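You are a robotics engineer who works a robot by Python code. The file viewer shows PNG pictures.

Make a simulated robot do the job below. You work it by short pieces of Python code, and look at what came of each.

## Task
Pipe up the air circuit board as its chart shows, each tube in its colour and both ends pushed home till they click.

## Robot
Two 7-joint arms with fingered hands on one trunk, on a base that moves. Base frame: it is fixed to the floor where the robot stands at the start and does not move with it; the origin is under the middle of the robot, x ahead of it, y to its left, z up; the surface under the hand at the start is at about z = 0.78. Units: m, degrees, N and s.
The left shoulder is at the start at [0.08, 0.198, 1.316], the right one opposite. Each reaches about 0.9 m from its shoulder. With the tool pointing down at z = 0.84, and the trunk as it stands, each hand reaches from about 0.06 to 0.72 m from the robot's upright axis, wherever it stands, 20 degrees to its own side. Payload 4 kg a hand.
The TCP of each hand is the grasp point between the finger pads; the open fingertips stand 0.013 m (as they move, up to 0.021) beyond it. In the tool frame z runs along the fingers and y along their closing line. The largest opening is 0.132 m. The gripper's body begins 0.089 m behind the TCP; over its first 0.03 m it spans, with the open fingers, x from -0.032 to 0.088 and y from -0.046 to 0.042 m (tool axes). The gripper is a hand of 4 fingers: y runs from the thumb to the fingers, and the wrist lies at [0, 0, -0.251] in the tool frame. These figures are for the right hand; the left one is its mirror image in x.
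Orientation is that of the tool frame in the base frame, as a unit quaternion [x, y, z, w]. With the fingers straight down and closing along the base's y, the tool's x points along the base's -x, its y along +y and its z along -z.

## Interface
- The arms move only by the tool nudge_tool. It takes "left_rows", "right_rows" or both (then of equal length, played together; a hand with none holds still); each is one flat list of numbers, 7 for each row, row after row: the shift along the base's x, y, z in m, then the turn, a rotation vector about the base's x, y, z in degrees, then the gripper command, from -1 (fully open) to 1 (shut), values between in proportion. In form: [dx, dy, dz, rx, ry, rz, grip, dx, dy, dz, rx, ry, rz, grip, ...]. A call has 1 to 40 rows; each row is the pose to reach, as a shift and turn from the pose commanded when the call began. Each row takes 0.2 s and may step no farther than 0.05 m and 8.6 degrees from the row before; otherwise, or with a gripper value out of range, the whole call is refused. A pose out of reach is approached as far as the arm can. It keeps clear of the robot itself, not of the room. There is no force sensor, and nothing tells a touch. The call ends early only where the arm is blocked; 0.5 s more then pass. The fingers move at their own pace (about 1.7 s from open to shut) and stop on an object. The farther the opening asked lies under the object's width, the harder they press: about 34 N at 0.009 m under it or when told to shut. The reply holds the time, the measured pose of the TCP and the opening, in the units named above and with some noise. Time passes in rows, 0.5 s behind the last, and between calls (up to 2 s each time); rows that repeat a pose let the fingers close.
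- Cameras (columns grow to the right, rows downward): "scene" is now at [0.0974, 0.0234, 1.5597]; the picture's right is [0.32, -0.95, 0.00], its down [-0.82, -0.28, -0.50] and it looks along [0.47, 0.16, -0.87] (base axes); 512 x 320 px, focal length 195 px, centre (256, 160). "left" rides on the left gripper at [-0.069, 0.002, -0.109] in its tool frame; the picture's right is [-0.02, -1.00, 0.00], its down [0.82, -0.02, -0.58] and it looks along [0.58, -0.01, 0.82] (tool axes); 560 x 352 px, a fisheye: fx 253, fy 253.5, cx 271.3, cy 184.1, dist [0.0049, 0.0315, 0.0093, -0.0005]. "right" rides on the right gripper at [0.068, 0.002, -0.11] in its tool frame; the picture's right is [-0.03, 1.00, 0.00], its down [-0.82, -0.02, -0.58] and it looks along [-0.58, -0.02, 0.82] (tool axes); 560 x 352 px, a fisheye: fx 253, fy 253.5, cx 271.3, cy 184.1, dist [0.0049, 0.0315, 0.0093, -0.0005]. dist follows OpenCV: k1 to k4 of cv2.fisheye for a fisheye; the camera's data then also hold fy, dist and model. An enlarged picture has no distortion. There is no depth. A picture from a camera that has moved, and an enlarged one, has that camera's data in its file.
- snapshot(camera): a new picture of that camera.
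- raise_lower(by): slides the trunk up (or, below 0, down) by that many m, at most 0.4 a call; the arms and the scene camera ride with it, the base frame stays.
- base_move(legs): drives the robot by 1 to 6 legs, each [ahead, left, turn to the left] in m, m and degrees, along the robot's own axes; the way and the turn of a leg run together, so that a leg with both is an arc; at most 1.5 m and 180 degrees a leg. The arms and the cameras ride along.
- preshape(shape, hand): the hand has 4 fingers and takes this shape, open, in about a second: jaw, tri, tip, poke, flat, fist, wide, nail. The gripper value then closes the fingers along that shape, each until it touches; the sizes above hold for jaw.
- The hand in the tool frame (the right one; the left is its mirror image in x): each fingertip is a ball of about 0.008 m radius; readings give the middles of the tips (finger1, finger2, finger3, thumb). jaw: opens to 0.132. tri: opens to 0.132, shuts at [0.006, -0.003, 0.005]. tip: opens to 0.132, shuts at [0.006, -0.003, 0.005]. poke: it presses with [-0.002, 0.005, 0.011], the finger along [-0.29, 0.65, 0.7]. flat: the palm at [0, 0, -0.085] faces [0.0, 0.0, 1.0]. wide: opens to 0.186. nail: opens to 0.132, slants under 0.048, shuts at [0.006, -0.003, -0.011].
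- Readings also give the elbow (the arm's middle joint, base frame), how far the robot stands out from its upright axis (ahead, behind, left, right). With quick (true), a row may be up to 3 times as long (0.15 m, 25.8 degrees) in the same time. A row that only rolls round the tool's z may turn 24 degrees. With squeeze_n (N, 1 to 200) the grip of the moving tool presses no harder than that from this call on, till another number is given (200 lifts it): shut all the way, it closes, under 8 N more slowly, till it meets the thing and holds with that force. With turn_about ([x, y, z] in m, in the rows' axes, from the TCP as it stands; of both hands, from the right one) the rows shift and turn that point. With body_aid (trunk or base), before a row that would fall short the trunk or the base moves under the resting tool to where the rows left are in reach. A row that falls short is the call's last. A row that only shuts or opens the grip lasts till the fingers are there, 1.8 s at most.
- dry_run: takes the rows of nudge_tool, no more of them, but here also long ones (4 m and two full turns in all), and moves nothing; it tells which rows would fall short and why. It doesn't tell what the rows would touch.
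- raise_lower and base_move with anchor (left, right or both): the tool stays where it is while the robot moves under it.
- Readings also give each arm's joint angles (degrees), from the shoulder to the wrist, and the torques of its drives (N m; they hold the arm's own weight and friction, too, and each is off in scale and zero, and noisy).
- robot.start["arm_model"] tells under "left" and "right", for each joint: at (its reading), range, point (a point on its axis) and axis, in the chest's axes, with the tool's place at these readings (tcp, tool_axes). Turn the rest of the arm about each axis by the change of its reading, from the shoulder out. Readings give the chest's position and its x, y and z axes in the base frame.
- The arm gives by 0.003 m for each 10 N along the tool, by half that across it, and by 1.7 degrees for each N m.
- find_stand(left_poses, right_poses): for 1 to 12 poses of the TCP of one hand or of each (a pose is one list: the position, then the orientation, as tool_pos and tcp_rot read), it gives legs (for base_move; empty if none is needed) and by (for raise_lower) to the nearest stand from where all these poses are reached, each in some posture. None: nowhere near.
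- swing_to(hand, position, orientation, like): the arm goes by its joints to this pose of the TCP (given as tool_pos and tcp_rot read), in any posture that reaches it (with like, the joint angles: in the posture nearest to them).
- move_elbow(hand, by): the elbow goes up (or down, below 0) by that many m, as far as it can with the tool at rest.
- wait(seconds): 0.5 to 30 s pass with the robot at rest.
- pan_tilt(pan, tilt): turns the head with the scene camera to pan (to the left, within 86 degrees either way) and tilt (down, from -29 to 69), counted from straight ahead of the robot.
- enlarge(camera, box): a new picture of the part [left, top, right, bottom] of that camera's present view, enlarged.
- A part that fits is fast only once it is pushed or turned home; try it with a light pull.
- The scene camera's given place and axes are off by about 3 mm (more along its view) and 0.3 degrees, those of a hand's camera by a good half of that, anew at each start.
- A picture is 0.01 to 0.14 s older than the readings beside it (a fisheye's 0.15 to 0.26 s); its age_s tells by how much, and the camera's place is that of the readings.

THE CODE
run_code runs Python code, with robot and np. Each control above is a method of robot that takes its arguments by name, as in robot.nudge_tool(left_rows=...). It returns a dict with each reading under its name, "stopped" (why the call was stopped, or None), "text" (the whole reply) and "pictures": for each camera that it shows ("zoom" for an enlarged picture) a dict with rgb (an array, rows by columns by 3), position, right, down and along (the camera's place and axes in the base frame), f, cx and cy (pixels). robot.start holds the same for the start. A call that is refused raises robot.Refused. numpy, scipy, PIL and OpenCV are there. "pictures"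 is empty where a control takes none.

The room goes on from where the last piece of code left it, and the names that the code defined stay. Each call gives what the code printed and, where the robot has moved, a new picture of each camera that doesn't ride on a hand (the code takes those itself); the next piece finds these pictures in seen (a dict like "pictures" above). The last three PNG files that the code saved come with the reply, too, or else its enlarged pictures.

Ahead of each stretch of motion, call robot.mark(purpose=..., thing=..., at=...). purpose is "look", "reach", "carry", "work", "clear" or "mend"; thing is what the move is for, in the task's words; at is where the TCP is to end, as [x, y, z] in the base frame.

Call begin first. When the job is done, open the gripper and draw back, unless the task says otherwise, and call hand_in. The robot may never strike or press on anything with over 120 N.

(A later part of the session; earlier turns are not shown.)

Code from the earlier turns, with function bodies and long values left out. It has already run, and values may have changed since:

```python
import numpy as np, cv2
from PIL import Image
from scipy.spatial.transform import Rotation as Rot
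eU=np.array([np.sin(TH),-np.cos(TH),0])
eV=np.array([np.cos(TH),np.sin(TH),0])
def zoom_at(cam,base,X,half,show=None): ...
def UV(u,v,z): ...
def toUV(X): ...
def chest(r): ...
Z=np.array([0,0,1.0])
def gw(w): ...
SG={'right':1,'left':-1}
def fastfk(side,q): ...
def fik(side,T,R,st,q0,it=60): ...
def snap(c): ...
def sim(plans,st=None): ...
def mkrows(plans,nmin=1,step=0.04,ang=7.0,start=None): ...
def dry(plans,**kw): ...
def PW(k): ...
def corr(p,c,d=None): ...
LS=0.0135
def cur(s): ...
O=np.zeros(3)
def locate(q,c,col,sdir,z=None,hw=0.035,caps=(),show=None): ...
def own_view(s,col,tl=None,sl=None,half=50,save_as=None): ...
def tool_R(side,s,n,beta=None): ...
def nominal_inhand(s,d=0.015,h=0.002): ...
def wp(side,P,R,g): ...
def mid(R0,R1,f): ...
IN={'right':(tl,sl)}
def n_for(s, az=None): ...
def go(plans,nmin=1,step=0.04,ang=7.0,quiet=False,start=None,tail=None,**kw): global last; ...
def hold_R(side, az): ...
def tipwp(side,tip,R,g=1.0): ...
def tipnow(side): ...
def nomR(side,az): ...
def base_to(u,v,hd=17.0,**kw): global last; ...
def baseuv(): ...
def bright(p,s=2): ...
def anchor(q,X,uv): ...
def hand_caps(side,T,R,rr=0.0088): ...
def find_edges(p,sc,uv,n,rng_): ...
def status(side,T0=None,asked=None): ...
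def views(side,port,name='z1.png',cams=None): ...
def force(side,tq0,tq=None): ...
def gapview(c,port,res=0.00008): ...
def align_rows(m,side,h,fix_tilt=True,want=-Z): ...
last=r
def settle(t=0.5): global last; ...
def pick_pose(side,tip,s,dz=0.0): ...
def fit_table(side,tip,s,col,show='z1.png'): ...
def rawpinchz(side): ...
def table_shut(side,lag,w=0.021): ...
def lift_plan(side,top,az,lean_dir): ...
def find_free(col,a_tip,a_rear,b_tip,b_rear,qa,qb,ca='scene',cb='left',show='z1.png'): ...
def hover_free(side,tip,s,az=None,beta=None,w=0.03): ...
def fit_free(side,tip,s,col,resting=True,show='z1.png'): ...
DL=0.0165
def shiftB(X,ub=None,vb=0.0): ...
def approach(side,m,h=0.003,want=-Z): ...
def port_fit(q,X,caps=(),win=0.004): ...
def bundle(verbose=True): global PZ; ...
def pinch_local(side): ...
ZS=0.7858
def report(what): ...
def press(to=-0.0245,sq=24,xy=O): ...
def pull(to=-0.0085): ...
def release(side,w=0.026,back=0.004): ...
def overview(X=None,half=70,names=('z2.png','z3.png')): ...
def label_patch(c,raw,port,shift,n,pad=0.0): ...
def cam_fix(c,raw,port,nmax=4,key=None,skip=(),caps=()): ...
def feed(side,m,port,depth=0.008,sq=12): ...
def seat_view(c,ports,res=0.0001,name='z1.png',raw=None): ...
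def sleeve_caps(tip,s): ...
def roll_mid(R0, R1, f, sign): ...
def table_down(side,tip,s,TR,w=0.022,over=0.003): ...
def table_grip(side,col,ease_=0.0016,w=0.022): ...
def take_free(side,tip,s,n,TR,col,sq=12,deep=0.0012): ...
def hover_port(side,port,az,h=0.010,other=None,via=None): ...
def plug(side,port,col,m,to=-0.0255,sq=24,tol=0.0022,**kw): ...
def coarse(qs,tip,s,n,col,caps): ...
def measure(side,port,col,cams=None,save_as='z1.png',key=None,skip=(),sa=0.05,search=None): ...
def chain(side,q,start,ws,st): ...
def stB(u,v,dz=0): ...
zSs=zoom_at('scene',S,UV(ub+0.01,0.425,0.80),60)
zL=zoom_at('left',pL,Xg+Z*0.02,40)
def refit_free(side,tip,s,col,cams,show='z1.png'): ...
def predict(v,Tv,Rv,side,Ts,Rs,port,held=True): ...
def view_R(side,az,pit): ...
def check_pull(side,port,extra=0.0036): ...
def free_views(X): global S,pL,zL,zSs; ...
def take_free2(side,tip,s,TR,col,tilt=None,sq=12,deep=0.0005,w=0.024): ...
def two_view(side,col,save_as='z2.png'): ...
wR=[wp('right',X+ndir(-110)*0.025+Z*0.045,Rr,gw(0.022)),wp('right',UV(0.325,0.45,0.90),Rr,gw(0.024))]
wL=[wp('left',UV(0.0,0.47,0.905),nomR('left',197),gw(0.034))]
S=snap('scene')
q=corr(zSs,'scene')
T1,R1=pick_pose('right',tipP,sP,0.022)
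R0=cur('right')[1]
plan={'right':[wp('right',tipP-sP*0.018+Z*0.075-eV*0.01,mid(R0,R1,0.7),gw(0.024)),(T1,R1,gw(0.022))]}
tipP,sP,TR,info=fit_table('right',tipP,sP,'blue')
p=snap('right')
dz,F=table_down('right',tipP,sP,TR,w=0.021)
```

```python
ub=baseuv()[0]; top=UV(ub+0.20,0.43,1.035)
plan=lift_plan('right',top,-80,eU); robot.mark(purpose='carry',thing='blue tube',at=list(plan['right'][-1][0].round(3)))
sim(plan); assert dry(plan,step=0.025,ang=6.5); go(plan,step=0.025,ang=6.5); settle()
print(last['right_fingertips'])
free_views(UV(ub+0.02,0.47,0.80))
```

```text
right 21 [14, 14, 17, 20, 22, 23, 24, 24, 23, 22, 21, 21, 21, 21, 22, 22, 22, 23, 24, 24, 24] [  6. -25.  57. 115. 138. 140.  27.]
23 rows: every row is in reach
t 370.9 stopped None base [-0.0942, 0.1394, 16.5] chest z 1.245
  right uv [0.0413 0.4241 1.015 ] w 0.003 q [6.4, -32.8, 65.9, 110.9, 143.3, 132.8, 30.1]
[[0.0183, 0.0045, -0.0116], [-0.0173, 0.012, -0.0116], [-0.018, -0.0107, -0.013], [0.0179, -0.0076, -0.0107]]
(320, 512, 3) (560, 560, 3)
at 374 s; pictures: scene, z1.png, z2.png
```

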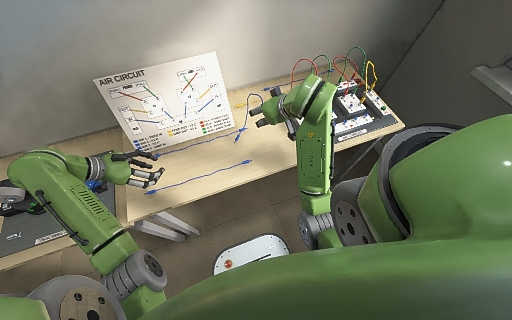

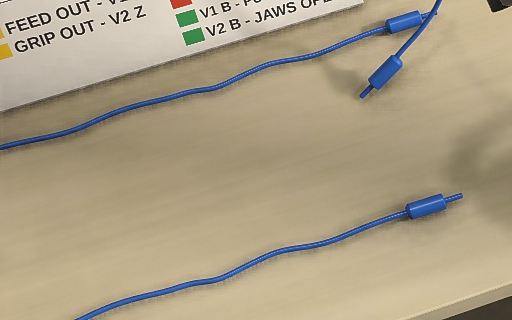

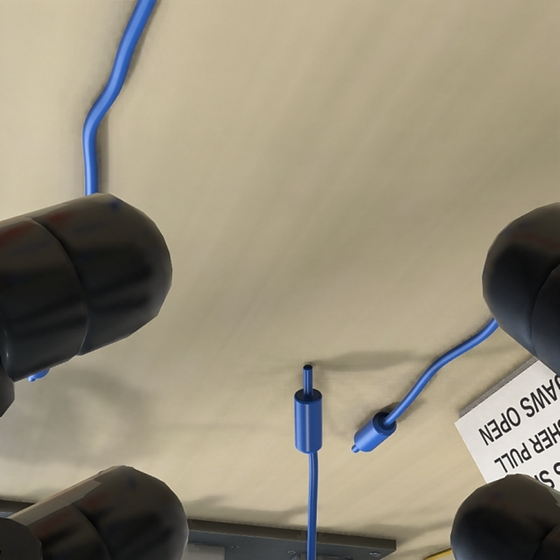

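```python
tipL,sL=find_free('blue',(362,97),(399,58),(308,366),(311,451),zSs,zL)
plan,nL=hover_free('left',tipL,sL); sim(plan); print(dry(plan))
overview(UV(-0.02,0.46,0.92),55,['z2.png','z3.png'])
```

```text
free end [-0.0567  0.504   0.7818] [-0.703 -0.327 -0.632] [57, 59] 0.21 tri res [0.0007 0.0007]
tool dir [-0.2  -0.09 -0.98] n [-0.57 -0.27  0.77]
left 11 [15, 17, 20, 21, 22, 23, 25, 27, 28, 24, -1] [ -35.   60.   -1.   32.   38. -127.  -75.]
11 rows: left hand would fall short: row 11 (row 11: the arm is stretched; short by 0.005 m and 1.0 degrees; the last pose is in reach with the trunk moved by -0.05 m; with body_aid the robot looks for a place from which the rows are in reach)
False
at 374 s; pictures: scene, z1.png, z2.png, z3.png
```

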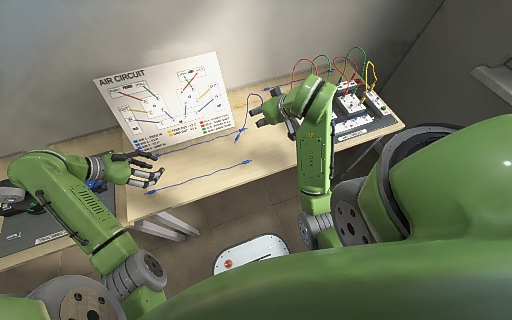

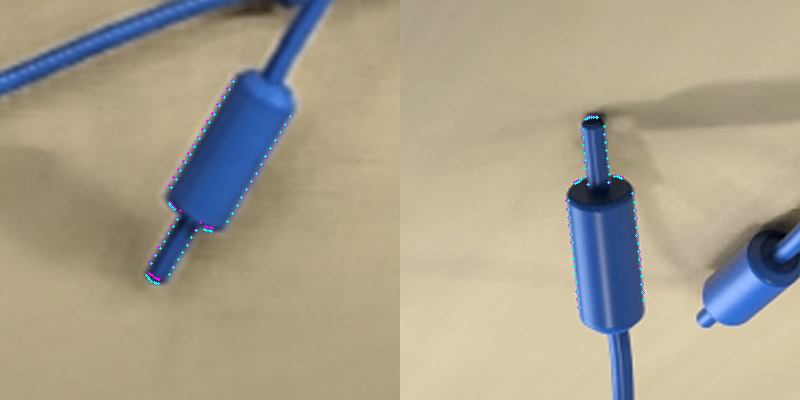

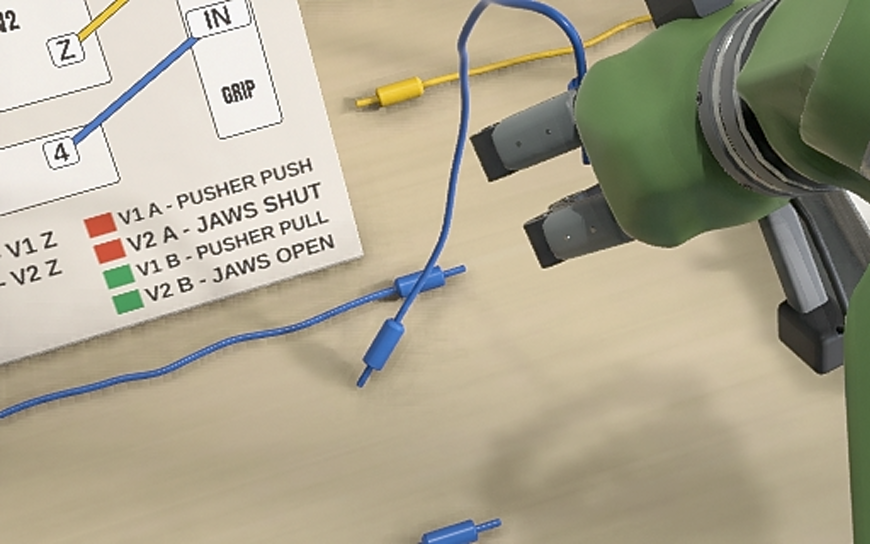

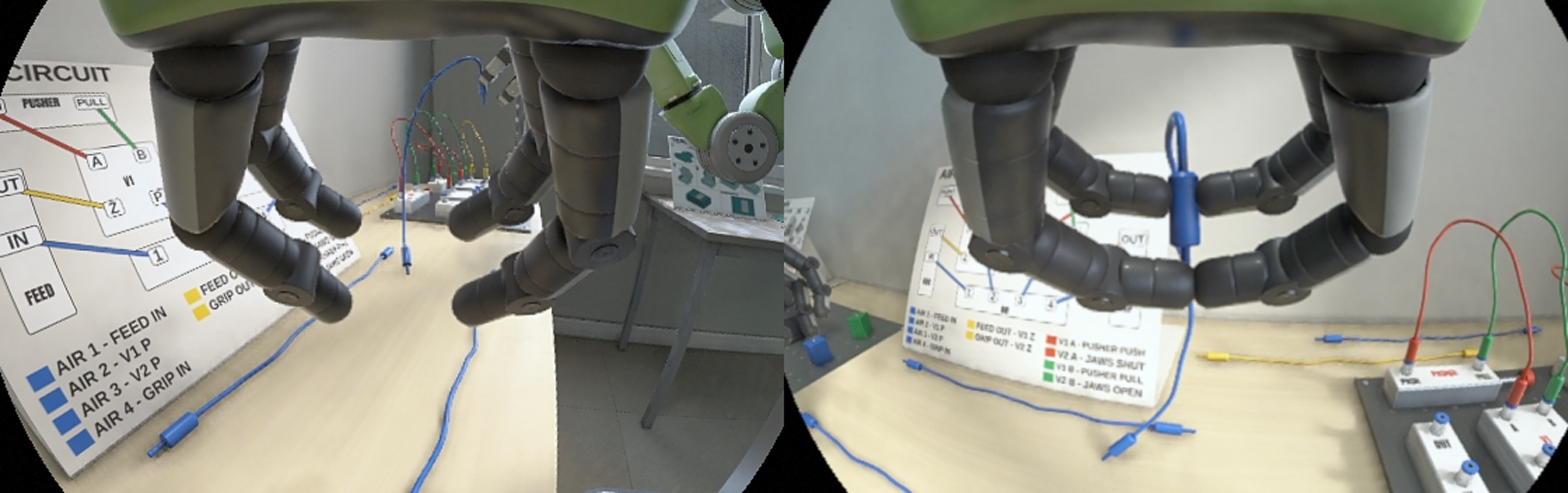

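```python
base_to(-0.065,-0.015); settle(); print(baseuv())
free_views(UV(-0.04,0.51,0.81))
```

```text
t 378.0 stopped None base [-0.0376, 0.0563, 16.7] chest z 1.2455
  left uv [-0.2472  0.4509  0.92  ] w 0.0349 q [23.4, -29.3, 79.6, 65.3, 101.8, -148.1, -107.0]
  right uv [0.1395 0.4546 1.0156] w 0.003 q [6.4, -32.9, 66.0, 110.9, 143.3, 132.8, 30.0]
[-0.0655744  -0.01791892]
(320, 512, 3) (560, 560, 3)
at 379 s; pictures: scene, z1.png, z2.png
```

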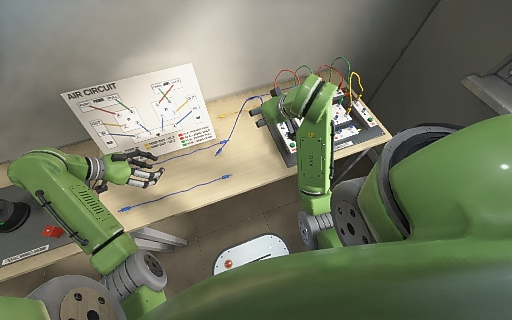

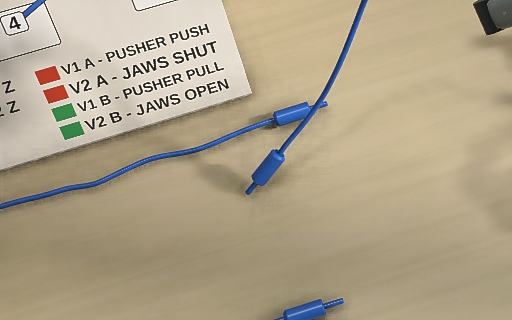

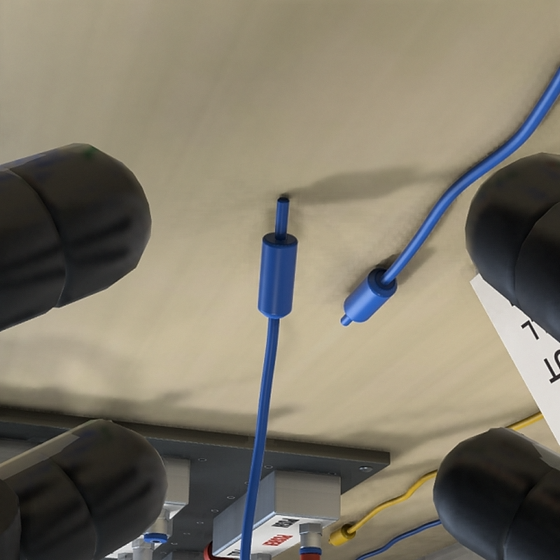

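```python
tipL,sL=find_free('blue',(248,193),(281,152),(283,198),(275,316),zSs,zL)
def tilted(s,tilt):
    h=np.array([s[0],s[1],0]); h/=np.linalg.norm(h); return h*np.sin(np.radians(tilt))-Z*np.cos(np.radians(tilt))
def hover_free2(side,tip,s,tilt,w=0.03):
    s2=tilted(s,tilt); n=n_for(s2); R1=tool_R(side,s2,n); P=tip-s*(LS+DL); back=-R1.apply([0,0,1])*0.012+n*0.022; T,R=cur(side)
    print('tilt of sleeve %.1f'%np.degrees(np.arccos(-s[2])),'tool dir',toUV(R1.apply([0,0,1])).round(2),'n',toUV(n).round(2))
    return {side:[wp(side,P+back+n*0.05,mid(R,R1,0.8),gw(w+0.004)),wp(side,P+back,R1,gw(w))]}
plan=hover_free2('left',tipL,sL,42); sim(plan); print(dry(plan))
```

```text
free end [-0.0535  0.5052  0.7792] [-0.738 -0.157 -0.657] [55, 59] 0.21 tri res [0.0004 0.0004]
tilt of sleeve 48.9 tool dir [-0.07 -0.01 -1.  ] n [-0.73 -0.15  0.67]
left 8 [15, 17, 19, 20, 22, 24, 27, 28] [ -27.   15.   48.   42.   48. -136.  -88.]
8 rows: every row is in reach
True
at 379 s; pictures: scene, z1.png
```

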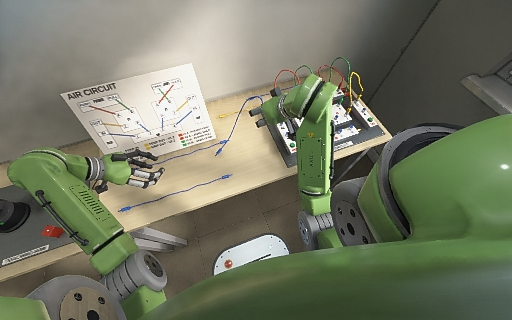

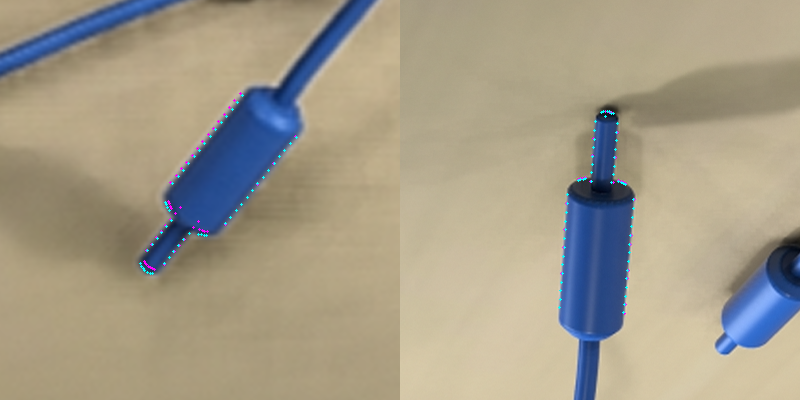

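```python
plan=hover_free2('left',tipL,sL,41); robot.mark(purpose='reach',thing='blue tube, other end',at=list(plan['left'][-1][0].round(3)))
go(plan); settle(); s_a=sL.copy()
tipL,sL,TR=fit_free('left',tipL,sL,'blue')
```

```text
tilt of sleeve 48.9 tool dir [-0.05 -0.01 -1.  ] n [-0.74 -0.16  0.66]
t 381.0 stopped None base [-0.0378, 0.0564, 16.7] chest z 1.2476
  left uv [-0.029   0.5129  0.8295] w 0.0284 q [-27.1, 13.2, 50.6, 40.8, 48.3, -135.5, -89.1]
free end [-0.0544  0.503   0.7809] [-0.772 -0.162 -0.614] moved [-0.9 -2.3  1.8] [55] 0.13 [-0.46] cam-reading [-1.  -0.1 -0.2]
at 382 s; pictures: scene, z1.png
```

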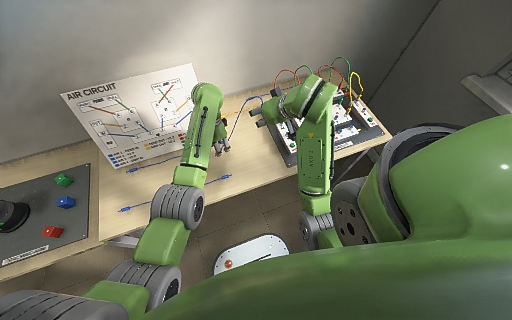

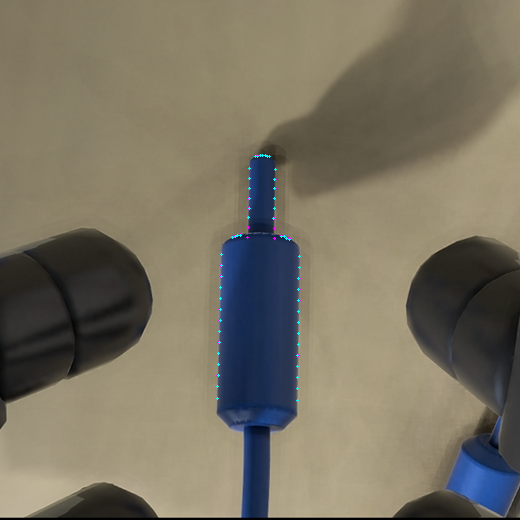

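```python
sA=0.7*sL+0.3*s_a; sA/=np.linalg.norm(sA)
take_free2('left',tipL,sA,TR,'blue',tilt=43,deep=-0.0005,w=0.022)
```

```text
tips [0.0144, 0.0077, -0.0074, -0.011]
left d=18.1 below=2.9 y=1.4 pitch=11.9 yaw=-1.1 [44] 0.29 [-0.55]
at 384 s; pictures: scene, z2.png
```

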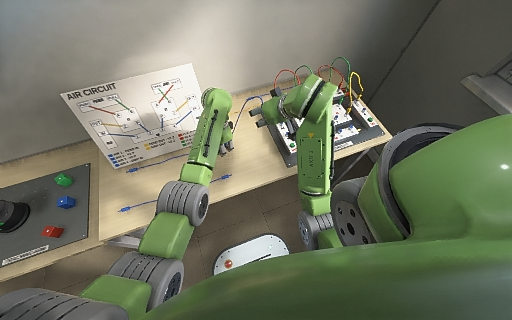

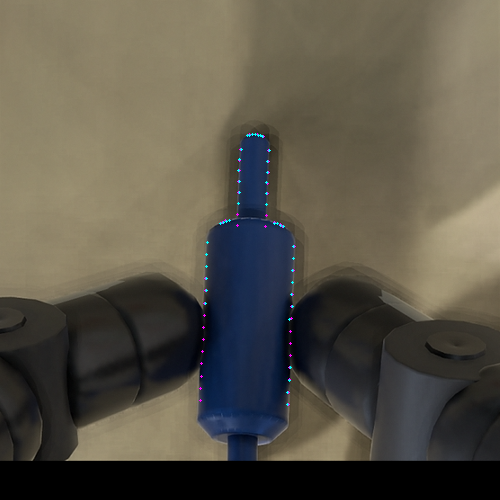

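```python
IN['right']=(nominal_inhand('right',0.0197,0.0035)[0]+np.array([0,0.0004,0]),IN['right'][1])
for UB,VB in [(0.335,0.0),(0.335,-0.015),(0.30,-0.03)]:
    st,d=stB(UB,VB)
    wL=[tipwp('left',tipnow('left')+Z*0.045+eU*0.005-eV*0.01,mid(cur('left')[1],hold_R('left',200),0.35)),tipwp('left',UV(0.47,0.38,0.885)-d,hold_R('left',200))]
    wR=[tipwp('right',UV(0.628,0.405,0.90)-d,hold_R('right',-103))]
    qL,ms,eL=chain('left',last['left_joint angles'],cur('left'),wL,chest(last)); print(UB,VB,'L',ms,qL.round())
    q,ms,e=chain('left',qL,(eL[0]+d,eL[1]),[tipwp('left',PW('AIR4')+Z*0.01,hold_R('left',200)),tipwp('left',PW('AIR4')-Z*0.026,hold_R('left',200))],st); print('  ',ms,q.round())
    qR,ms,eR=chain('right',last['right_joint angles'],cur('right'),wR,chest(last)); print('R',ms,qR.round())
    q,ms,e=chain('right',qR,(eR[0]+d,eR[1]),[tipwp('right',PW('GIN')+Z*0.024,hold_R('right',-105)),tipwp('right',PW('GIN')-Z*0.026,hold_R('right',-105))],st); print('  ',ms,q.round())
Ts,Rs,_=tipwp('left',PW('AIR4')+Z*0.003,hold_R('left',200))
for z in (0.88,0.90): 
    Tv,Rv,_=tipwp('right',UV(0.628,0.405,z),hold_R('right',-103)); print(predict('right',Tv,Rv,'left',Ts,Rs,'AIR4'))
Ts,Rs,_=tipwp('right',PW('GIN')+Z*0.003,hold_R('right',-105))
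for (u,v,z,az) in [(0.44,0.385,0.90,199),(0.44,0.40,0.90,195),(0.44,0.40,0.89,195),(0.43,0.41,0.89,192)]:
    Tv,Rv,_=wp('left',UV(u,v,z),nomR('left',az),0); print(u,v,z,az,predict('left',Tv,Rv,'right',Ts,Rs,'GIN',False))
```

```text
0.335 0.0 L [34, 33, 32, 33, 36, 41, 43, 43, 41, 39] [ -31.  -26.   43.  108.   60. -100.  -88.]
   [42, 46, 48] [-36. -18.  32.  99.  50. -83. -97.]
R [23, 22, 18, 14, 12, 12] [ 17. -40.  32. 135. 151. 104.  52.]
   [13, 14, 13, 10, 9] [ 11. -34.  27. 118. 155.  82.  69.]
0.335 -0.015 L [34, 33, 32, 33, 36, 41, 44, 45, 43, 41] [ -29.  -24.   43.  106.   61. -101.  -89.]
   [45, 49, 50] [-35. -16.  32.  96.  52. -83. -98.]
R [23, 22, 19, 16, 15, 14] [ 16. -39.  35. 131. 150. 105.  53.]
   [14, 14, 13, 11, 10] [ 10. -32.  27. 116. 154.  83.  69.]
0.3 -0.03 L [34, 33, 32, 34, 37, 42, 45, 48, 49, 47] [-33. -18.  43. 100.  57. -98. -88.]
   [51, 55, 56] [-38. -10.  32.  90.  49. -81. -97.]
R [22, 21, 17, 13, 11, 10] [ 24. -35.  37. 125. 154. 106.  46.]
   [10, 10, 9, 7, 6] [ 17. -27.  27. 112. 158.  84.  62.]
... ... ... xx. x.. px [445.  64.] dist 0.175 az -56 el 34
... ... x.. xx. ... px [434.  41.] dist 0.187 az -56 el 39
0.44 0.385 0.9 199 ..x ..x ..x OOO OOO px [273. 161.] dist 0.333 az -160 el 22
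0.44 0.4 0.9 195 ... ... ... OxO OOO px [273. 159.] dist 0.329 az -164 el 22
0.44 0.4 0.89 195 ... ... O.O OOO OOO px [273. 166.] dist 0.325 az -164 el 21
0.43 0.41 0.89 192 ... ... O.O OOO OOO px [271. 168.] dist 0.332 az -167 el 20
at 384 s; pictures: none, as the robot has not moved
```

```python
UB,VB=0.33,0.0; st,d=stB(UB,VB)
wL=[tipwp('left',tipnow('left')+Z*0.045+eU*0.005-eV*0.01,mid(cur('left')[1],hold_R('left',200),0.35)),tipwp('left',UV(0.47,0.38,0.885)-d,hold_R('left',200))]
wR=[tipwp('right',UV(0.625,0.40,0.89)-d,hold_R('right',-105))]
plan={'left':wL,'right':wR}
robot.mark(purpose='carry',thing='blue tube to AIR 4',at=list(tipwp('left',PW('AIR4')+Z*0.01,hold_R('left',200))[0].round(3)))
assert dry(plan,step=0.025,ang=6); go(plan,step=0.025,ang=6)
overview(UV(0.17,0.42,0.92),70,['z1.png'])
print([toUV(np.array(last[s+'_elbow'])).round(2) for s in ('left','right')], last['stands out'])
```

```text
13 rows: every row is in reach
t 385.8 stopped stopped in row 8 (right hand): the arm was blocked; the commanded pose is now the measured one base [-0.0378, 0.0565, 16.7] chest z 1.2422
  left uv [0.0082 0.4636 0.8834] w 0.002 q [-23.8, -13.7, 64.5, 67.5, 61.4, -124.8, -88.2]
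  right uv [0.1847 0.4149 0.9585] w 0.0029 q [11.2, -40.0, 51.5, 124.7, 147.0, 118.4, 43.2]
[array([-0.21,  0.17,  1.  ]), array([0.13, 0.02, 0.96])] [0.533, 0.275, 0.287, 0.304]
at 386 s; pictures: scene, z1.png
```

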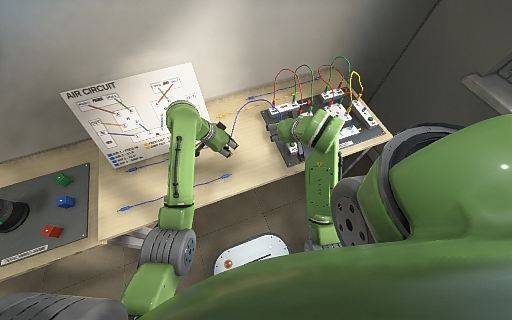

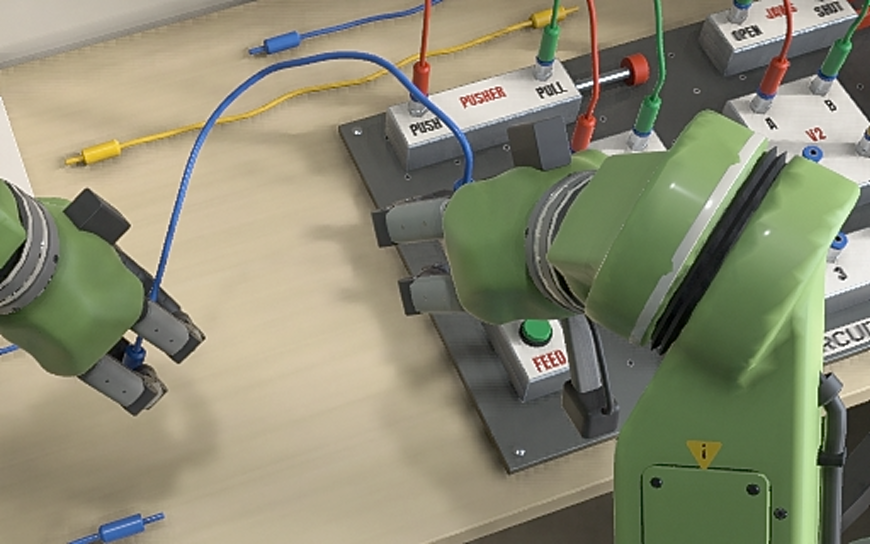

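```python
print(last['text'])
S=snap('scene'); z=zoom_at('scene',S,UV(0.15,0.2,1.0),110); Image.fromarray(cv2.resize(np.clip((z['rgb']/255.)**0.7*255,0,255).astype(np.uint8),None,fx=2,fy=2,interpolation=cv2.INTER_CUBIC)).save('z1.png')
Image.fromarray(cv2.resize(np.clip((np.hstack([snap('left')['rgb'][::-1,::-1],snap('right')['rgb'][::-1,::-1]])/255.)**0.7*255,0,255).astype(np.uint8),None,fx=1.6,fy=1.6,interpolation=cv2.INTER_CUBIC)).save('z2.png')
```

```text
t: 385.8
left_tool_pos: [0.4423, 0.1393, 0.8834]
left_tcp_rot: [0.867, -0.45, 0.191, 0.093]
left_grip_width: 0.002
left_shape: jaw
left_fingertips: [[-0.0171, 0.0136, 0.0055], [0.0174, 0.0053, 0.0037], [0.0177, -0.0058, 0.0043], [-0.0192, -0.0089, 0.0058]]
left_joint angles: [-23.8, -13.7, 64.5, 67.5, 61.4, -124.8, -88.2]
left_joint torques: [-2.0, 8.37, 12.1, 5.26, 0.49, 0.42, 0.17]
left_elbow: [0.0941, 0.2575, 0.9999]
right_tool_pos: [0.4521, -0.0435, 0.9585]
right_tcp_rot: [-0.128, 0.93, 0.05, 0.342]
right_grip_width: 0.0029
right_shape: nail
right_fingertips: [[0.0183, 0.0045, -0.0116], [-0.0173, 0.012, -0.0116], [-0.018, -0.0107, -0.013], [0.0179, -0.0076, -0.0107]]
right_joint angles: [11.2, -40.0, 51.5, 124.7, 147.0, 118.4, 43.2]
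right_joint torques: [1.09, 2.11, 8.74, 5.93, 0.0, -0.4, -0.31]
right_elbow: [0.0577, -0.1133, 0.9567]
left joints allow a turn about the tool's z of: [90.0, -270.0]
right joints allow a turn about the tool's z of: [140.0, 0.0]
trunk travel left (down, up): [-0.651, 0.189]
robot x, y, heading: [-0.0378, 0.0565, 16.7]
stands out: [0.533, 0.275, 0.287, 0.304]
chest position: [-0.0344, 0.0595, 1.2422]
chest axes: [[0.9577, 0.2878, -0.0025], [-0.2878, 0.9577, 0.0006], [0.0026, 0.0001, 1.0]]
head pan, tilt: [-20.0, 61.9]
stopped in row 8 (right hand): the arm was blocked; the commanded pose is now the measured one
at 386 s; pictures: z1.png, z2.png
```

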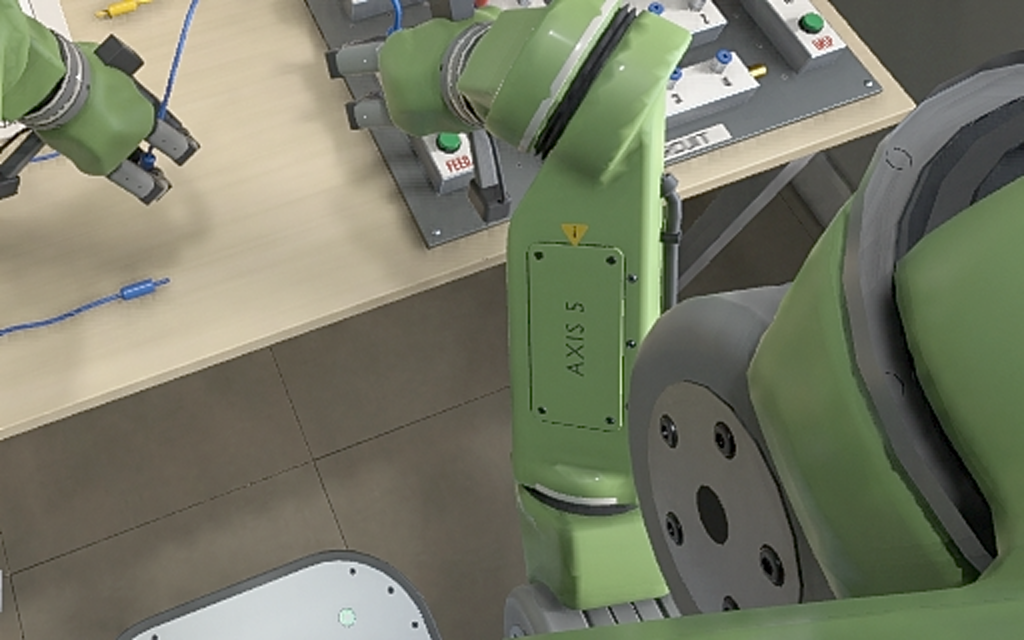

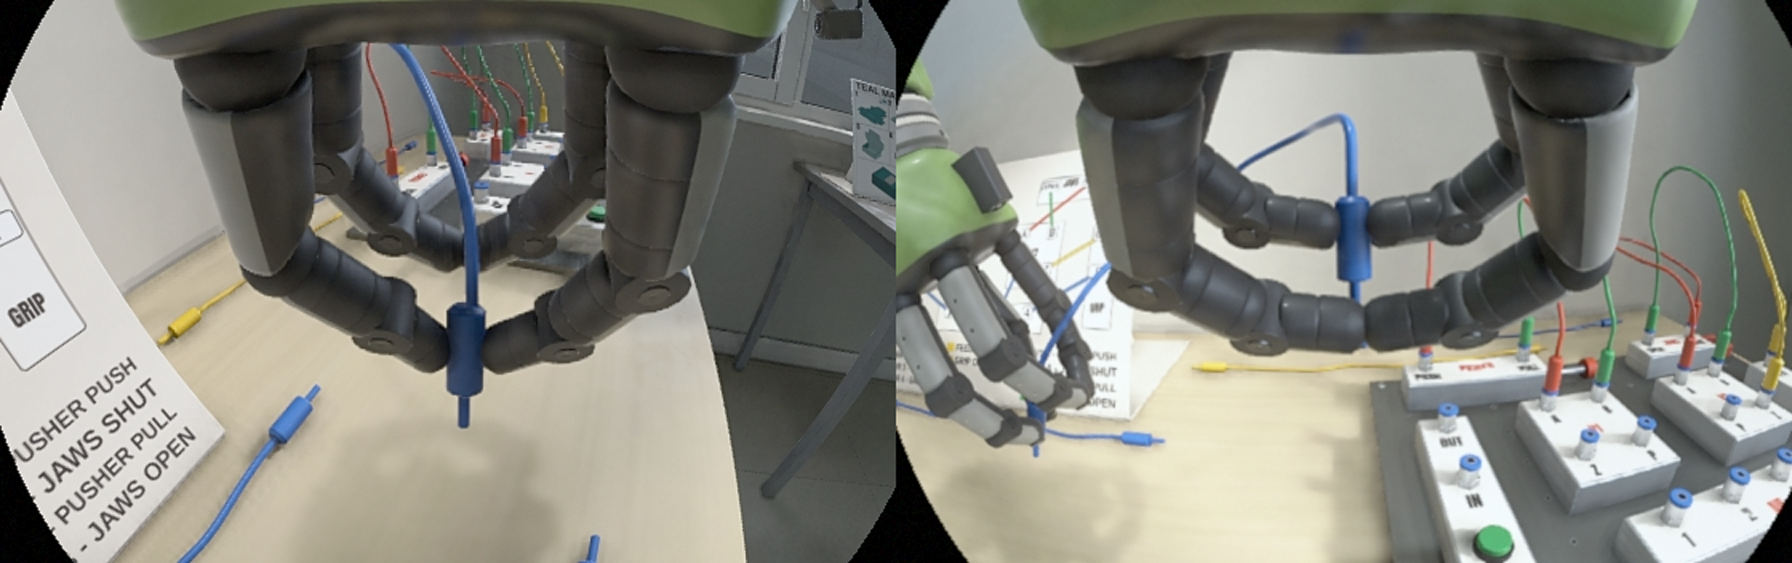

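```python
am=robot.start['arm_model']['right']; print({k:(v if k!='joints' else None) for k,v in am.items()} if isinstance(am,dict) else am)
def segd(p,a,b):
    t=np.clip((p-a)@(b-a)/((b-a)@(b-a)),0,1); return np.linalg.norm(p-a-t*(b-a)),t
def clr(side,q):
    t,r,P,A=fastfk(side,q); cam=t+r@np.array([SG[side]*0.075,0,-0.115]); 
    # wrist centre = point of axis 5 nearest axis 6
    w=P[4]+A[4]*((P[5]-P[4])@A[4]); a=w-A[4]*0.384*np.sign((w-P[3])@A[4]); d,tt=segd(cam,a,w); off=(cam-w)@A[5]
    return 'cam-forearm %.3f at %.2f, side %.3f'%(d,tt,off),'elbow',P[3].round(3)
for n,q in [('blocked',last['right_joint angles']),('lift',[4.4,-39,67.1,113.5,144.1,128.5,34.2]),('lift2',[6.4,-32.9,66,110.9,143.3,132.8,30]),('ride',[1.5,-46.1,30.9,132.1,147.9,92.1,69.5]),('V1B',[-15,-22,29,104,141,87,85]),('view',[-18.4,-37.8,39.7,121.6,133.5,90.8,84.4]),('goal',[17,-40,32,135,151,104,52]),('GIN',[11,-34,27,118,155,82,69])]:
    print(n,clr('right',q))
```

```text
{'at': [-23.65, 37.73, 30.09, 48.65, 111.5, 157.71, 45.16], 'range': [[-107.0, 107.0], [-66.0, 124.0], [-26.0, 95.0], [2.0, 147.0], [-164.0, 164.0], [-164.0, 164.0], [-172.0, 172.0]], 'point': [[0.0761, -0.1996, 0.1001], [0.0764, -0.1994, 0.0001], [0.1709, -0.158, -0.1324], [0.3259, -0.0901, -0.162], [0.4206, -0.0487, -0.1504], [0.5905, 0.0257, -0.0573], [0.5909, 0.0259, -0.1273]], 'axis': [[0.0027, 0.0014, -1.0], [0.4011, -0.916, -0.0002], [0.4011, -0.916, -0.0002], [0.4011, -0.916, -0.0002], [0.8188, 0.3584, 0.4485], [0.6132, 0.615, -0.4957], [0.0049, 0.0024, -1.0]], 'slides': [False, False, False, False, False, False, False], 'tcp': [0.5918, 0.0263, -0.3087], 'tool_axes': [[-1.0, 0.0002, -0.0049], [0.0002, 1.0, 0.0024], [0.0049, 0.0024, -1.0]]}
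blocked ('cam-forearm 0.128 at 0.77, side 0.021', 'elbow', array([ 0.039, -0.191, -0.286]))
lift ('cam-forearm 0.118 at 0.74, side 0.015', 'elbow', array([ 0.082, -0.199, -0.262]))
lift2 ('cam-forearm 0.114 at 0.72, side 0.012', 'elbow', array([ 0.108, -0.202, -0.262]))
ride ('cam-forearm 0.150 at 0.89, side 0.045', 'elbow', array([-0.053, -0.196, -0.288]))
V1B ('cam-forearm 0.153 at 0.93, side 0.063', 'elbow', array([ 0.071, -0.201, -0.318]))
view ('cam-forearm 0.152 at 0.91, side 0.062', 'elbow', array([ 0.019, -0.218, -0.299]))
goal ('cam-forearm 0.141 at 0.83, side 0.028', 'elbow', array([-0.014, -0.171, -0.3  ]))
GIN ('cam-forearm 0.154 at 0.94, side 0.045', 'elbow', array([ 0.   , -0.184, -0.31 ]))
at 386 s; pictures: none, as the robot has not moved
```

```python
def j3(side,q): t,r,P,A=fastfk(side,q); return P[2].round(3)
print('blocked',j3('right',last['right_joint angles']),'ride',j3('right',[1.5,-46.1,30.9,132.1,147.9,92.1,69.5]),'lift',j3('right',[6,-40.2,70.5,111.1,145.1,128.7,32.3]))
for UB,VB,u,v,az in [(0.35,0.0,0.615,0.41,-112),(0.35,0.0,0.605,0.41,-115),(0.35,0.0,0.615,0.415,-118),(0.345,-0.01,0.61,0.41,-115)]:
    st,d=stB(UB,VB)
    wR=[tipwp('right',UV(u,v,0.90)-d,hold_R('right',az))]
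    qR,ms,eR=chain('right',last['right_joint angles'],cur('right'),wR,chest(last)); print(UB,VB,u,v,az,'R',ms,qR.round(),j3('right',qR))
    q,ms,e=chain('right',qR,(eR[0]+d,eR[1]),[tipwp('right',PW('GIN')+Z*0.024,hold_R('right',-110))],st); print('  ',ms,q.round(),j3('right',q))
    Ts,Rs,_=tipwp('left',PW('AIR4')+Z*0.003,hold_R('left',200)); print('  ',predict('right',eR[0]+d,eR[1],'left',Ts,Rs,'AIR4'))
    print('  ',dry({'right':wR},step=0.02,ang=5))
```

```text
blocked [-0.029 -0.178 -0.129] ride [-0.044 -0.196 -0.117] lift [-0.031 -0.188 -0.128]
0.35 0.0 0.615 0.41 -112 R [19, 17, 15, 14, 14] [ -1. -42.  37. 133. 132. 107.  73.] [-0.035 -0.202 -0.125]
   [20, 24] [  3. -35.  34. 122. 140.  97.  74.] [-0.02  -0.195 -0.137]
   ... ... xx. xx. ... px [418.  18.] dist 0.167 az -66 el 45
6 rows: every row is in reach
   True
0.35 0.0 0.605 0.41 -115 R [19, 17, 16, 16, 16] [ -7. -42.  38. 131. 125. 110.  79.] [-0.035 -0.214 -0.125]
   [21, 23] [  3. -35.  34. 121. 141.  97.  74.] [-0.02  -0.195 -0.137]
   ... ... xx. xxx ... px [401.  13.] dist 0.161 az -73 el 47
7 rows: every row is in reach
   True
0.35 0.0 0.615 0.415 -118 R [20, 18, 17, 17, 18, 19] [ -7. -42.  41. 128. 124. 110.  80.] [-0.034 -0.212 -0.125]
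   [22, 23] [  3. -36.  35. 121. 141.  97.  74.] [-0.021 -0.195 -0.137]
   ... ... xx. xxx ... px [415.  -2.] dist 0.157 az -70 el 48
7 rows: every row is in reach
   True
0.345 -0.01 0.61 0.41 -115 R [20, 18, 17, 18, 19] [ -4. -41.  40. 128. 128. 109.  77.] [-0.034 -0.207 -0.126]
   [23, 23] [  4. -33.  35. 120. 141.  97.  73.] [-0.016 -0.193 -0.14 ]
   ... ... xx. xxx ... px [409.  12.] dist 0.162 az -70 el 46
7 rows: every row is in reach
   True
at 386 s; pictures: scene
```

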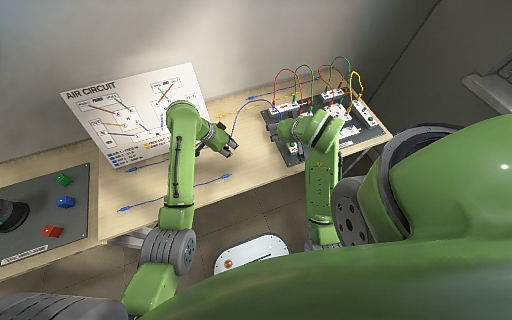

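```python
def gap(cA,cB):
    A=np.array([c for c,r in cA]); B=np.array([c for c,r in cB]); ra=np.array([r for c,r in cA]); rb=np.array([r for c,r in cB])
    return (np.linalg.norm(A[:,None]-B[None],axis=2)-ra[:,None]-rb[None]).min()
UB,VB=0.35,0.0; st,d=stB(UB,VB)
for u,v,z,az,pit in [(0.62,0.405,0.882,-112,0),(0.635,0.41,0.885,-114,0),(0.645,0.41,0.885,-116,0),(0.645,0.42,0.885,-116,-6),(0.64,0.41,0.90,-115,-8)]:
    wR=[tipwp('right',UV(u,v,z)-d,view_R('right',az,pit))]
    qR,ms,eR=chain('right',last['right_joint angles'],cur('right'),wR,chest(last)); cr=hand_caps('right',eR[0]+d,eR[1])
    gs=[gap(cr,hand_caps('left',*tipwp('left',PW('AIR4')+Z*h,hold_R('left',200))[:2])) for h in (0.025,0.01,-0.015)]
    Ts,Rs,_=tipwp('left',PW('AIR4')+Z*0.003,hold_R('left',200)); print(u,v,z,az,ms,qR.round(),j3('right',qR),np.round(gs,3),predict('right',eR[0]+d,eR[1],'left',Ts,Rs,'AIR4'))
```

```text
0.62 0.405 0.882 -112 [19, 16, 14, 14, 14] [  0. -43.  33. 133. 136. 102.  75.] [-0.037 -0.199 -0.124] [0.011 0.008 0.016] ... ... ... xx. x.. px [436.  44.] dist 0.160 az -65 el 38
0.635 0.41 0.885 -114 [19, 17, 15, 15, 16] [  3. -42.  35. 131. 136. 102.  74.] [-0.035 -0.193 -0.125] [0.022 0.022 0.03 ] ... ... ... xx. x.. px [458.  28.] dist 0.161 az -59 el 39
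0.645 0.41 0.885 -116 [19, 17, 16, 16, 17] [  5. -42.  36. 130. 135. 103.  74.] [-0.035 -0.19  -0.126] [0.03  0.031 0.038] ... ... ... xx. x.. px [473.  22.] dist 0.162 az -56 el 39
0.645 0.42 0.885 -116 [19, 20, 21, 22, 23, 23] [  6. -37.  42. 124. 131. 116.  65.] [-0.024 -0.188 -0.134] [0.03  0.033 0.044] ... ... x.. xx. ... px [464.   6.] dist 0.164 az -51 el 45
0.64 0.41 0.9 -115 [20, 20, 21, 22, 23] [  7. -38.  46. 124. 128. 124.  59.] [-0.026 -0.187 -0.132] [0.03  0.034 0.049] ... ... xx. xx. ... px [442.  10.] dist 0.182 az -54 el 48
at 386 s; pictures: none, as the robot has not moved
```

```python
wL=[tipwp('left',UV(0.47,0.38,0.885)-d,hold_R('left',200))]
Rg=hold_R('right',-114); T0,R0=cur('right'); t0=tipnow('right'); t1=UV(0.632,0.41,0.88)-d
wR=[tipwp('right',t0+(t1-t0)*0.3,mid(R0,Rg,0.6)),tipwp('right',t1,Rg)]
plan={'left':wL,'right':wR}; sim(plan)
robot.mark(purpose='carry',thing='blue tube to AIR 4',at=list(tipwp('left',PW('AIR4')+Z*0.01,hold_R('left',200))[0].round(3)))
assert dry(plan,step=0.02,ang=4); go(plan,step=0.02,ang=4)
print({k:v for k,v in last.items() if 'allow' in k})
```

```text
left 6 [35, 38, 41, 41, 39, 37] [ -28.  -27.   44.  110.   62. -103.  -88.]
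right 6 [19, 18, 18, 17, 16, 16] [  2. -42.  35. 131. 136. 101.  75.]
9 rows: every row is in reach
t 387.0 stopped stopped in row 3 (right hand): the arm was blocked; the commanded pose is now the measured one base [-0.0378, 0.0564, 16.7] chest z 1.2417
  left uv [0.0108 0.4588 0.885 ] w 0.002 q [-23.8, -14.7, 64.7, 68.6, 61.6, -124.0, -88.5]
  right uv [0.1856 0.4134 0.9573] w 0.0029 q [10.6, -40.1, 51.1, 125.0, 146.1, 118.1, 44.5]
{"left joints allow a turn about the tool's z of": [90.0, -270.0], "right joints allow a turn about the tool's z of": [140.0, 0.0]}
at 387 s; pictures: scene
```

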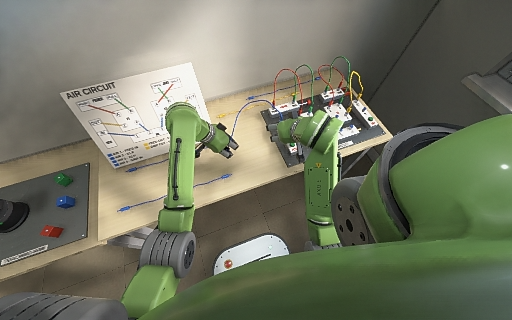

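```python
print(last['text'])
# wrist angles along the turn from the ride pose to the pick, which ran three times without a stop
q0=[-24.7,-39.1,40.8,118.5,128.2,102.1,83.8]; t,r,P,A=fastfk('right',q0); cp,cR=chest(last); T0=cp+cR@t; R0=Rot.from_matrix(cR@r)
R1=tool_R('right',eU,Z); b=baseuv(); ws=[wp('right',UV(b[0]+0.127,b[1]+0.463,0.865),mid(R0,R1,0.7),0),wp('right',UV(b[0]+0.11,b[1]+0.47,0.81),R1,0)]
_,tr=mkrows({'right':ws},start={'right':(T0,R0)}); q=np.array(q0,float)
for Pp,Q in zip(*tr['right']):
    q,e,mm=fik('right',Pp,Q,chest(last),q,14); print(q[[5,6]].round(),end=' ')
print()
for name,st_ in [('up',(Z*0.02,[0,0,0])),('left',(-eU*0.02,[0,0,0])),('away',(eV*0.02,[0,0,0])),('right',(eU*0.02,[0,0,0])),('near',(-eV*0.02,[0,0,0])),('down',(-Z*0.02,[0,0,0])),('roll-',(O,list(cur('right')[1].apply([0,0,-8])))),('roll+',(O,list(cur('right')[1].apply([0,0,8]))))]:
    r=robot.dry_run(right_rows=list(map(float,st_[0]))+list(map(float,st_[1]))+[1.0]); print(name,r['text'].split('\n')[0][:300])
```

```text
t: 387.0
left_tool_pos: [0.4385, 0.1353, 0.885]
left_tcp_rot: [0.866, -0.45, 0.198, 0.096]
left_grip_width: 0.002
left_shape: jaw
left_fingertips: [[-0.0171, 0.0136, 0.0055], [0.0174, 0.0053, 0.0037], [0.0177, -0.0058, 0.0043], [-0.0192, -0.0089, 0.0058]]
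left_joint angles: [-23.8, -14.7, 64.7, 68.6, 61.6, -124.0, -88.5]
left_joint torques: [-2.14, 7.81, 12.03, 5.76, 0.39, 0.53, 0.17]
left_elbow: [0.0894, 0.2548, 0.9985]
right_tool_pos: [0.4509, -0.0448, 0.9573]
right_tcp_rot: [-0.119, 0.931, 0.048, 0.342]
right_grip_width: 0.0029
right_shape: nail
right_fingertips: [[0.0183, 0.0045, -0.0116], [-0.0173, 0.012, -0.0116], [-0.018, -0.0107, -0.013], [0.0179, -0.0076, -0.0107]]
right_joint angles: [10.6, -40.1, 51.1, 125.0, 146.1, 118.1, 44.5]
right_joint torques: [0.68, 1.99, 8.85, 5.57, 0.03, -0.38, -0.16]
right_elbow: [0.0544, -0.1098, 0.9549]
left joints allow a turn about the tool's z of: [90.0, -270.0]
right joints allow a turn about the tool's z of: [140.0, 0.0]
trunk travel left (down, up): [-0.651, 0.189]
robot x, y, heading: [-0.0378, 0.0564, 16.7]
stands out: [0.529, 0.275, 0.288, 0.304]
chest position: [-0.035, 0.059, 1.2417]
chest axes: [[0.9577, 0.2878, -0.002], [-0.2878, 0.9577, 0.0007], [0.0021, -0.0001, 1.0]]
head pan, tilt: [-20.0, 61.9]
stopped in row 3 (right hand): the arm was blocked; the commanded pose is now the measured one
[105.  79.] [111.  71.] [118.  60.] [124.  50.] [130.  40.] [135.  31.] [140.  23.] [142.  16.] [145.   9.] [148.   2.] [150.  -5.] [153. -12.] [155. -19.] [156. -24.] [155. -27.] [154. -30.] [153. -33.] [152. -36.] [151. -38.] [152. -39.] 
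up every row is in reach
left every row is in reach
away every row is in reach
right every row is in reach
near every row is in reach
down every row is in reach
roll- every row is in reach
roll+ every row is in reach
at 387 s; pictures: scene
```

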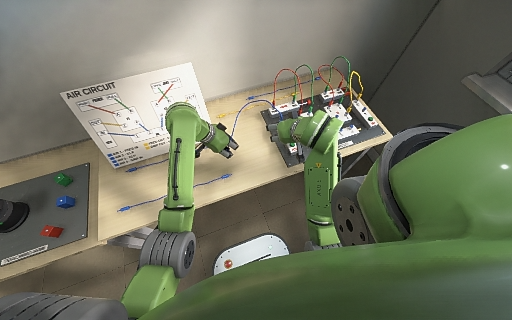

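```python
def jpose(side,q):
    # tool pose for joint angles q, tied to the present measured pose
    cp,cR=chest(last); t0,r0,_,_=fastfk(side,last[side+'_joint angles']); t,r,_,_=fastfk(side,q); T,R=cur(side)
    return T+cR@(t-t0),Rot.from_matrix(cR@r@r0.T@cR.T)*R
q0=np.array(last['right_joint angles']); qa=q0+np.array([-2,0.5,0,-0.5,0,0.5,9]); qb=q0+np.array([-7,1,0,-1,0,0.5,18])
plan={'right':[jpose('right',qa)+(1.0,),jpose('right',qb)+(1.0,)]}
robot.mark(purpose='mend',thing='right arm, out of its blocked posture',at=list(plan['right'][-1][0].round(3)))
assert dry(plan,step=0.012,ang=3.5); go(plan,step=0.012,ang=3.5)
print({k:v for k,v in last.items() if 'allow' in k or 'torq' in k})
```

```text
7 rows: every row is in reach
t 389.8 stopped None base [-0.0378, 0.0565, 16.7] chest z 1.2428
  right uv [0.137  0.4202 0.9563] w 0.0029 q [3.2, -37.5, 48.6, 125.7, 145.2, 119.5, 62.2]
{'left_joint torques': [-2.04, 8.19, 11.69, 5.36, 0.43, 0.56, 0.12], 'right_joint torques': [0.34, 2.44, 9.07, 5.71, -0.05, -0.41, -0.17], "right joints allow a turn about the tool's z of": [120.0, -240.0]}
at 390 s; pictures: scene
```

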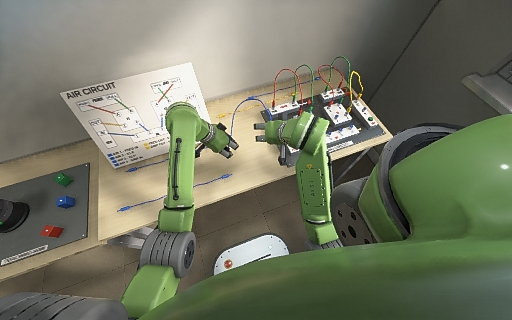

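```python
UB,VB=0.353,0.004; st,d=stB(UB,VB)
def qtrace(side,ws):
    _,tr=mkrows({side:ws},step=0.02,ang=4); q=np.array(last[side+'_joint angles']); out=[]
    for Pp,Q in zip(*tr[side]):
        q,e,mm=fik(side,Pp,Q,chest(last),q,14); out.append(q.copy())
    return np.array(out)
wL=[tipwp('left',UV(0.47,0.38,0.885)-d,hold_R('left',200))]
wR=[tipwp('right',UV(0.632,0.415,0.88)-d,hold_R('right',-117))]
Q=qtrace('right',wR); print(Q[:,0].round(),Q[-1].round(),j3('right',Q[-1]))
Ts,Rs,_=tipwp('left',PW('AIR4')+Z*0.003,hold_R('left',200)); print(predict('right',wR[0][0]+d,wR[0][1],'left',Ts,Rs,'AIR4'),gap(hand_caps('right',wR[0][0]+d,wR[0][1]),hand_caps('left',Ts+Z*0.01,Rs)))
plan={'left':wL,'right':wR}
if Q[:,0].max()<4:
    robot.mark(purpose='carry',thing='blue tube to AIR 4',at=list(tipwp('left',PW('AIR4')+Z*0.01,hold_R('left',200))[0].round(3)))
    assert dry(plan,step=0.02,ang=4); go(plan,step=0.02,ang=4)
    print({k:v for k,v in last.items() if 'allow' in k})
```

```text
[ 2.  2.  1.  0. -0. -1. -1.] [ -1. -43.  37. 128. 131. 102.  80.] [-0.037 -0.201 -0.124]
... ... x.. xx. x.. px [458.  20.] dist 0.149 az -61 el 41 0.015879135734625842
8 rows: every row is in reach
t 392.1 stopped None base [-0.0378, 0.0565, 16.7] chest z 1.2423
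  left uv [0.0541 0.3639 0.9348] w 0.002 q [-28.1, -39.0, 60.2, 100.2, 60.4, -96.9, -93.7]
  right uv [0.2115 0.3838 0.8953] w 0.0029 q [0.1, -42.2, 36.1, 129.5, 131.9, 102.8, 78.8]
{"left joints allow a turn about the tool's z of": [80.0, -280.0], "right joints allow a turn about the tool's z of": [100.0, -260.0]}
at 392 s; pictures: scene
```

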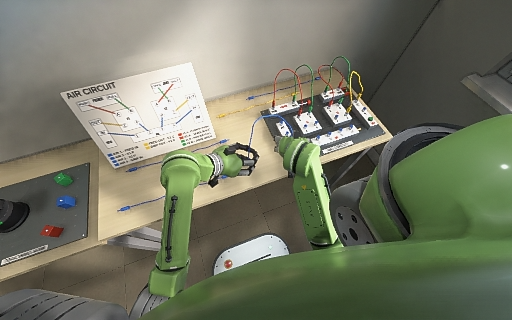

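```python
base_to(UB,VB); print(baseuv(),last['left_fingertips'],last['right_fingertips'])
tl,sl,im=own_view('left','blue',*IN['left'],half=60); tr_,sr_,im2=own_view('right','blue',*IN['right'],half=60)
Image.fromarray(np.hstack([im,im2])[::-1,::-1]).save('z1.png')
overview(UV(0.53,0.45,0.92),70)
```

```text
t 395.0 stopped None base [0.1216, -0.3323, 17.5] chest z 1.241
  left uv [0.4673 0.3901 0.9347] w 0.002 q [-28.1, -39.1, 60.2, 100.3, 60.3, -96.9, -93.8]
  right uv [0.6249 0.4136 0.8956] w 0.0029 q [-0.1, -42.2, 36.1, 129.5, 131.8, 102.9, 78.8]
[0.3537122  0.00987582] [[-0.0171, 0.0136, 0.0055], [0.0174, 0.0053, 0.0037], [0.0177, -0.0058, 0.0043], [-0.0192, -0.0089, 0.0058]] [[0.0183, 0.0045, -0.0116], [-0.0173, 0.012, -0.0116], [-0.018, -0.0107, -0.013], [0.0179, -0.0076, -0.0107]]
left d=17.8 below=2.6 y=2.0 pitch=10.9 yaw=0.0 [39] 0.17 [0.01]
right d=19.4 below=5.6 y=0.8 pitch=5.9 yaw=-0.4 [27] 0.17 [-0.06]
at 395 s; pictures: scene, z1.png, z2.png, z3.png
```

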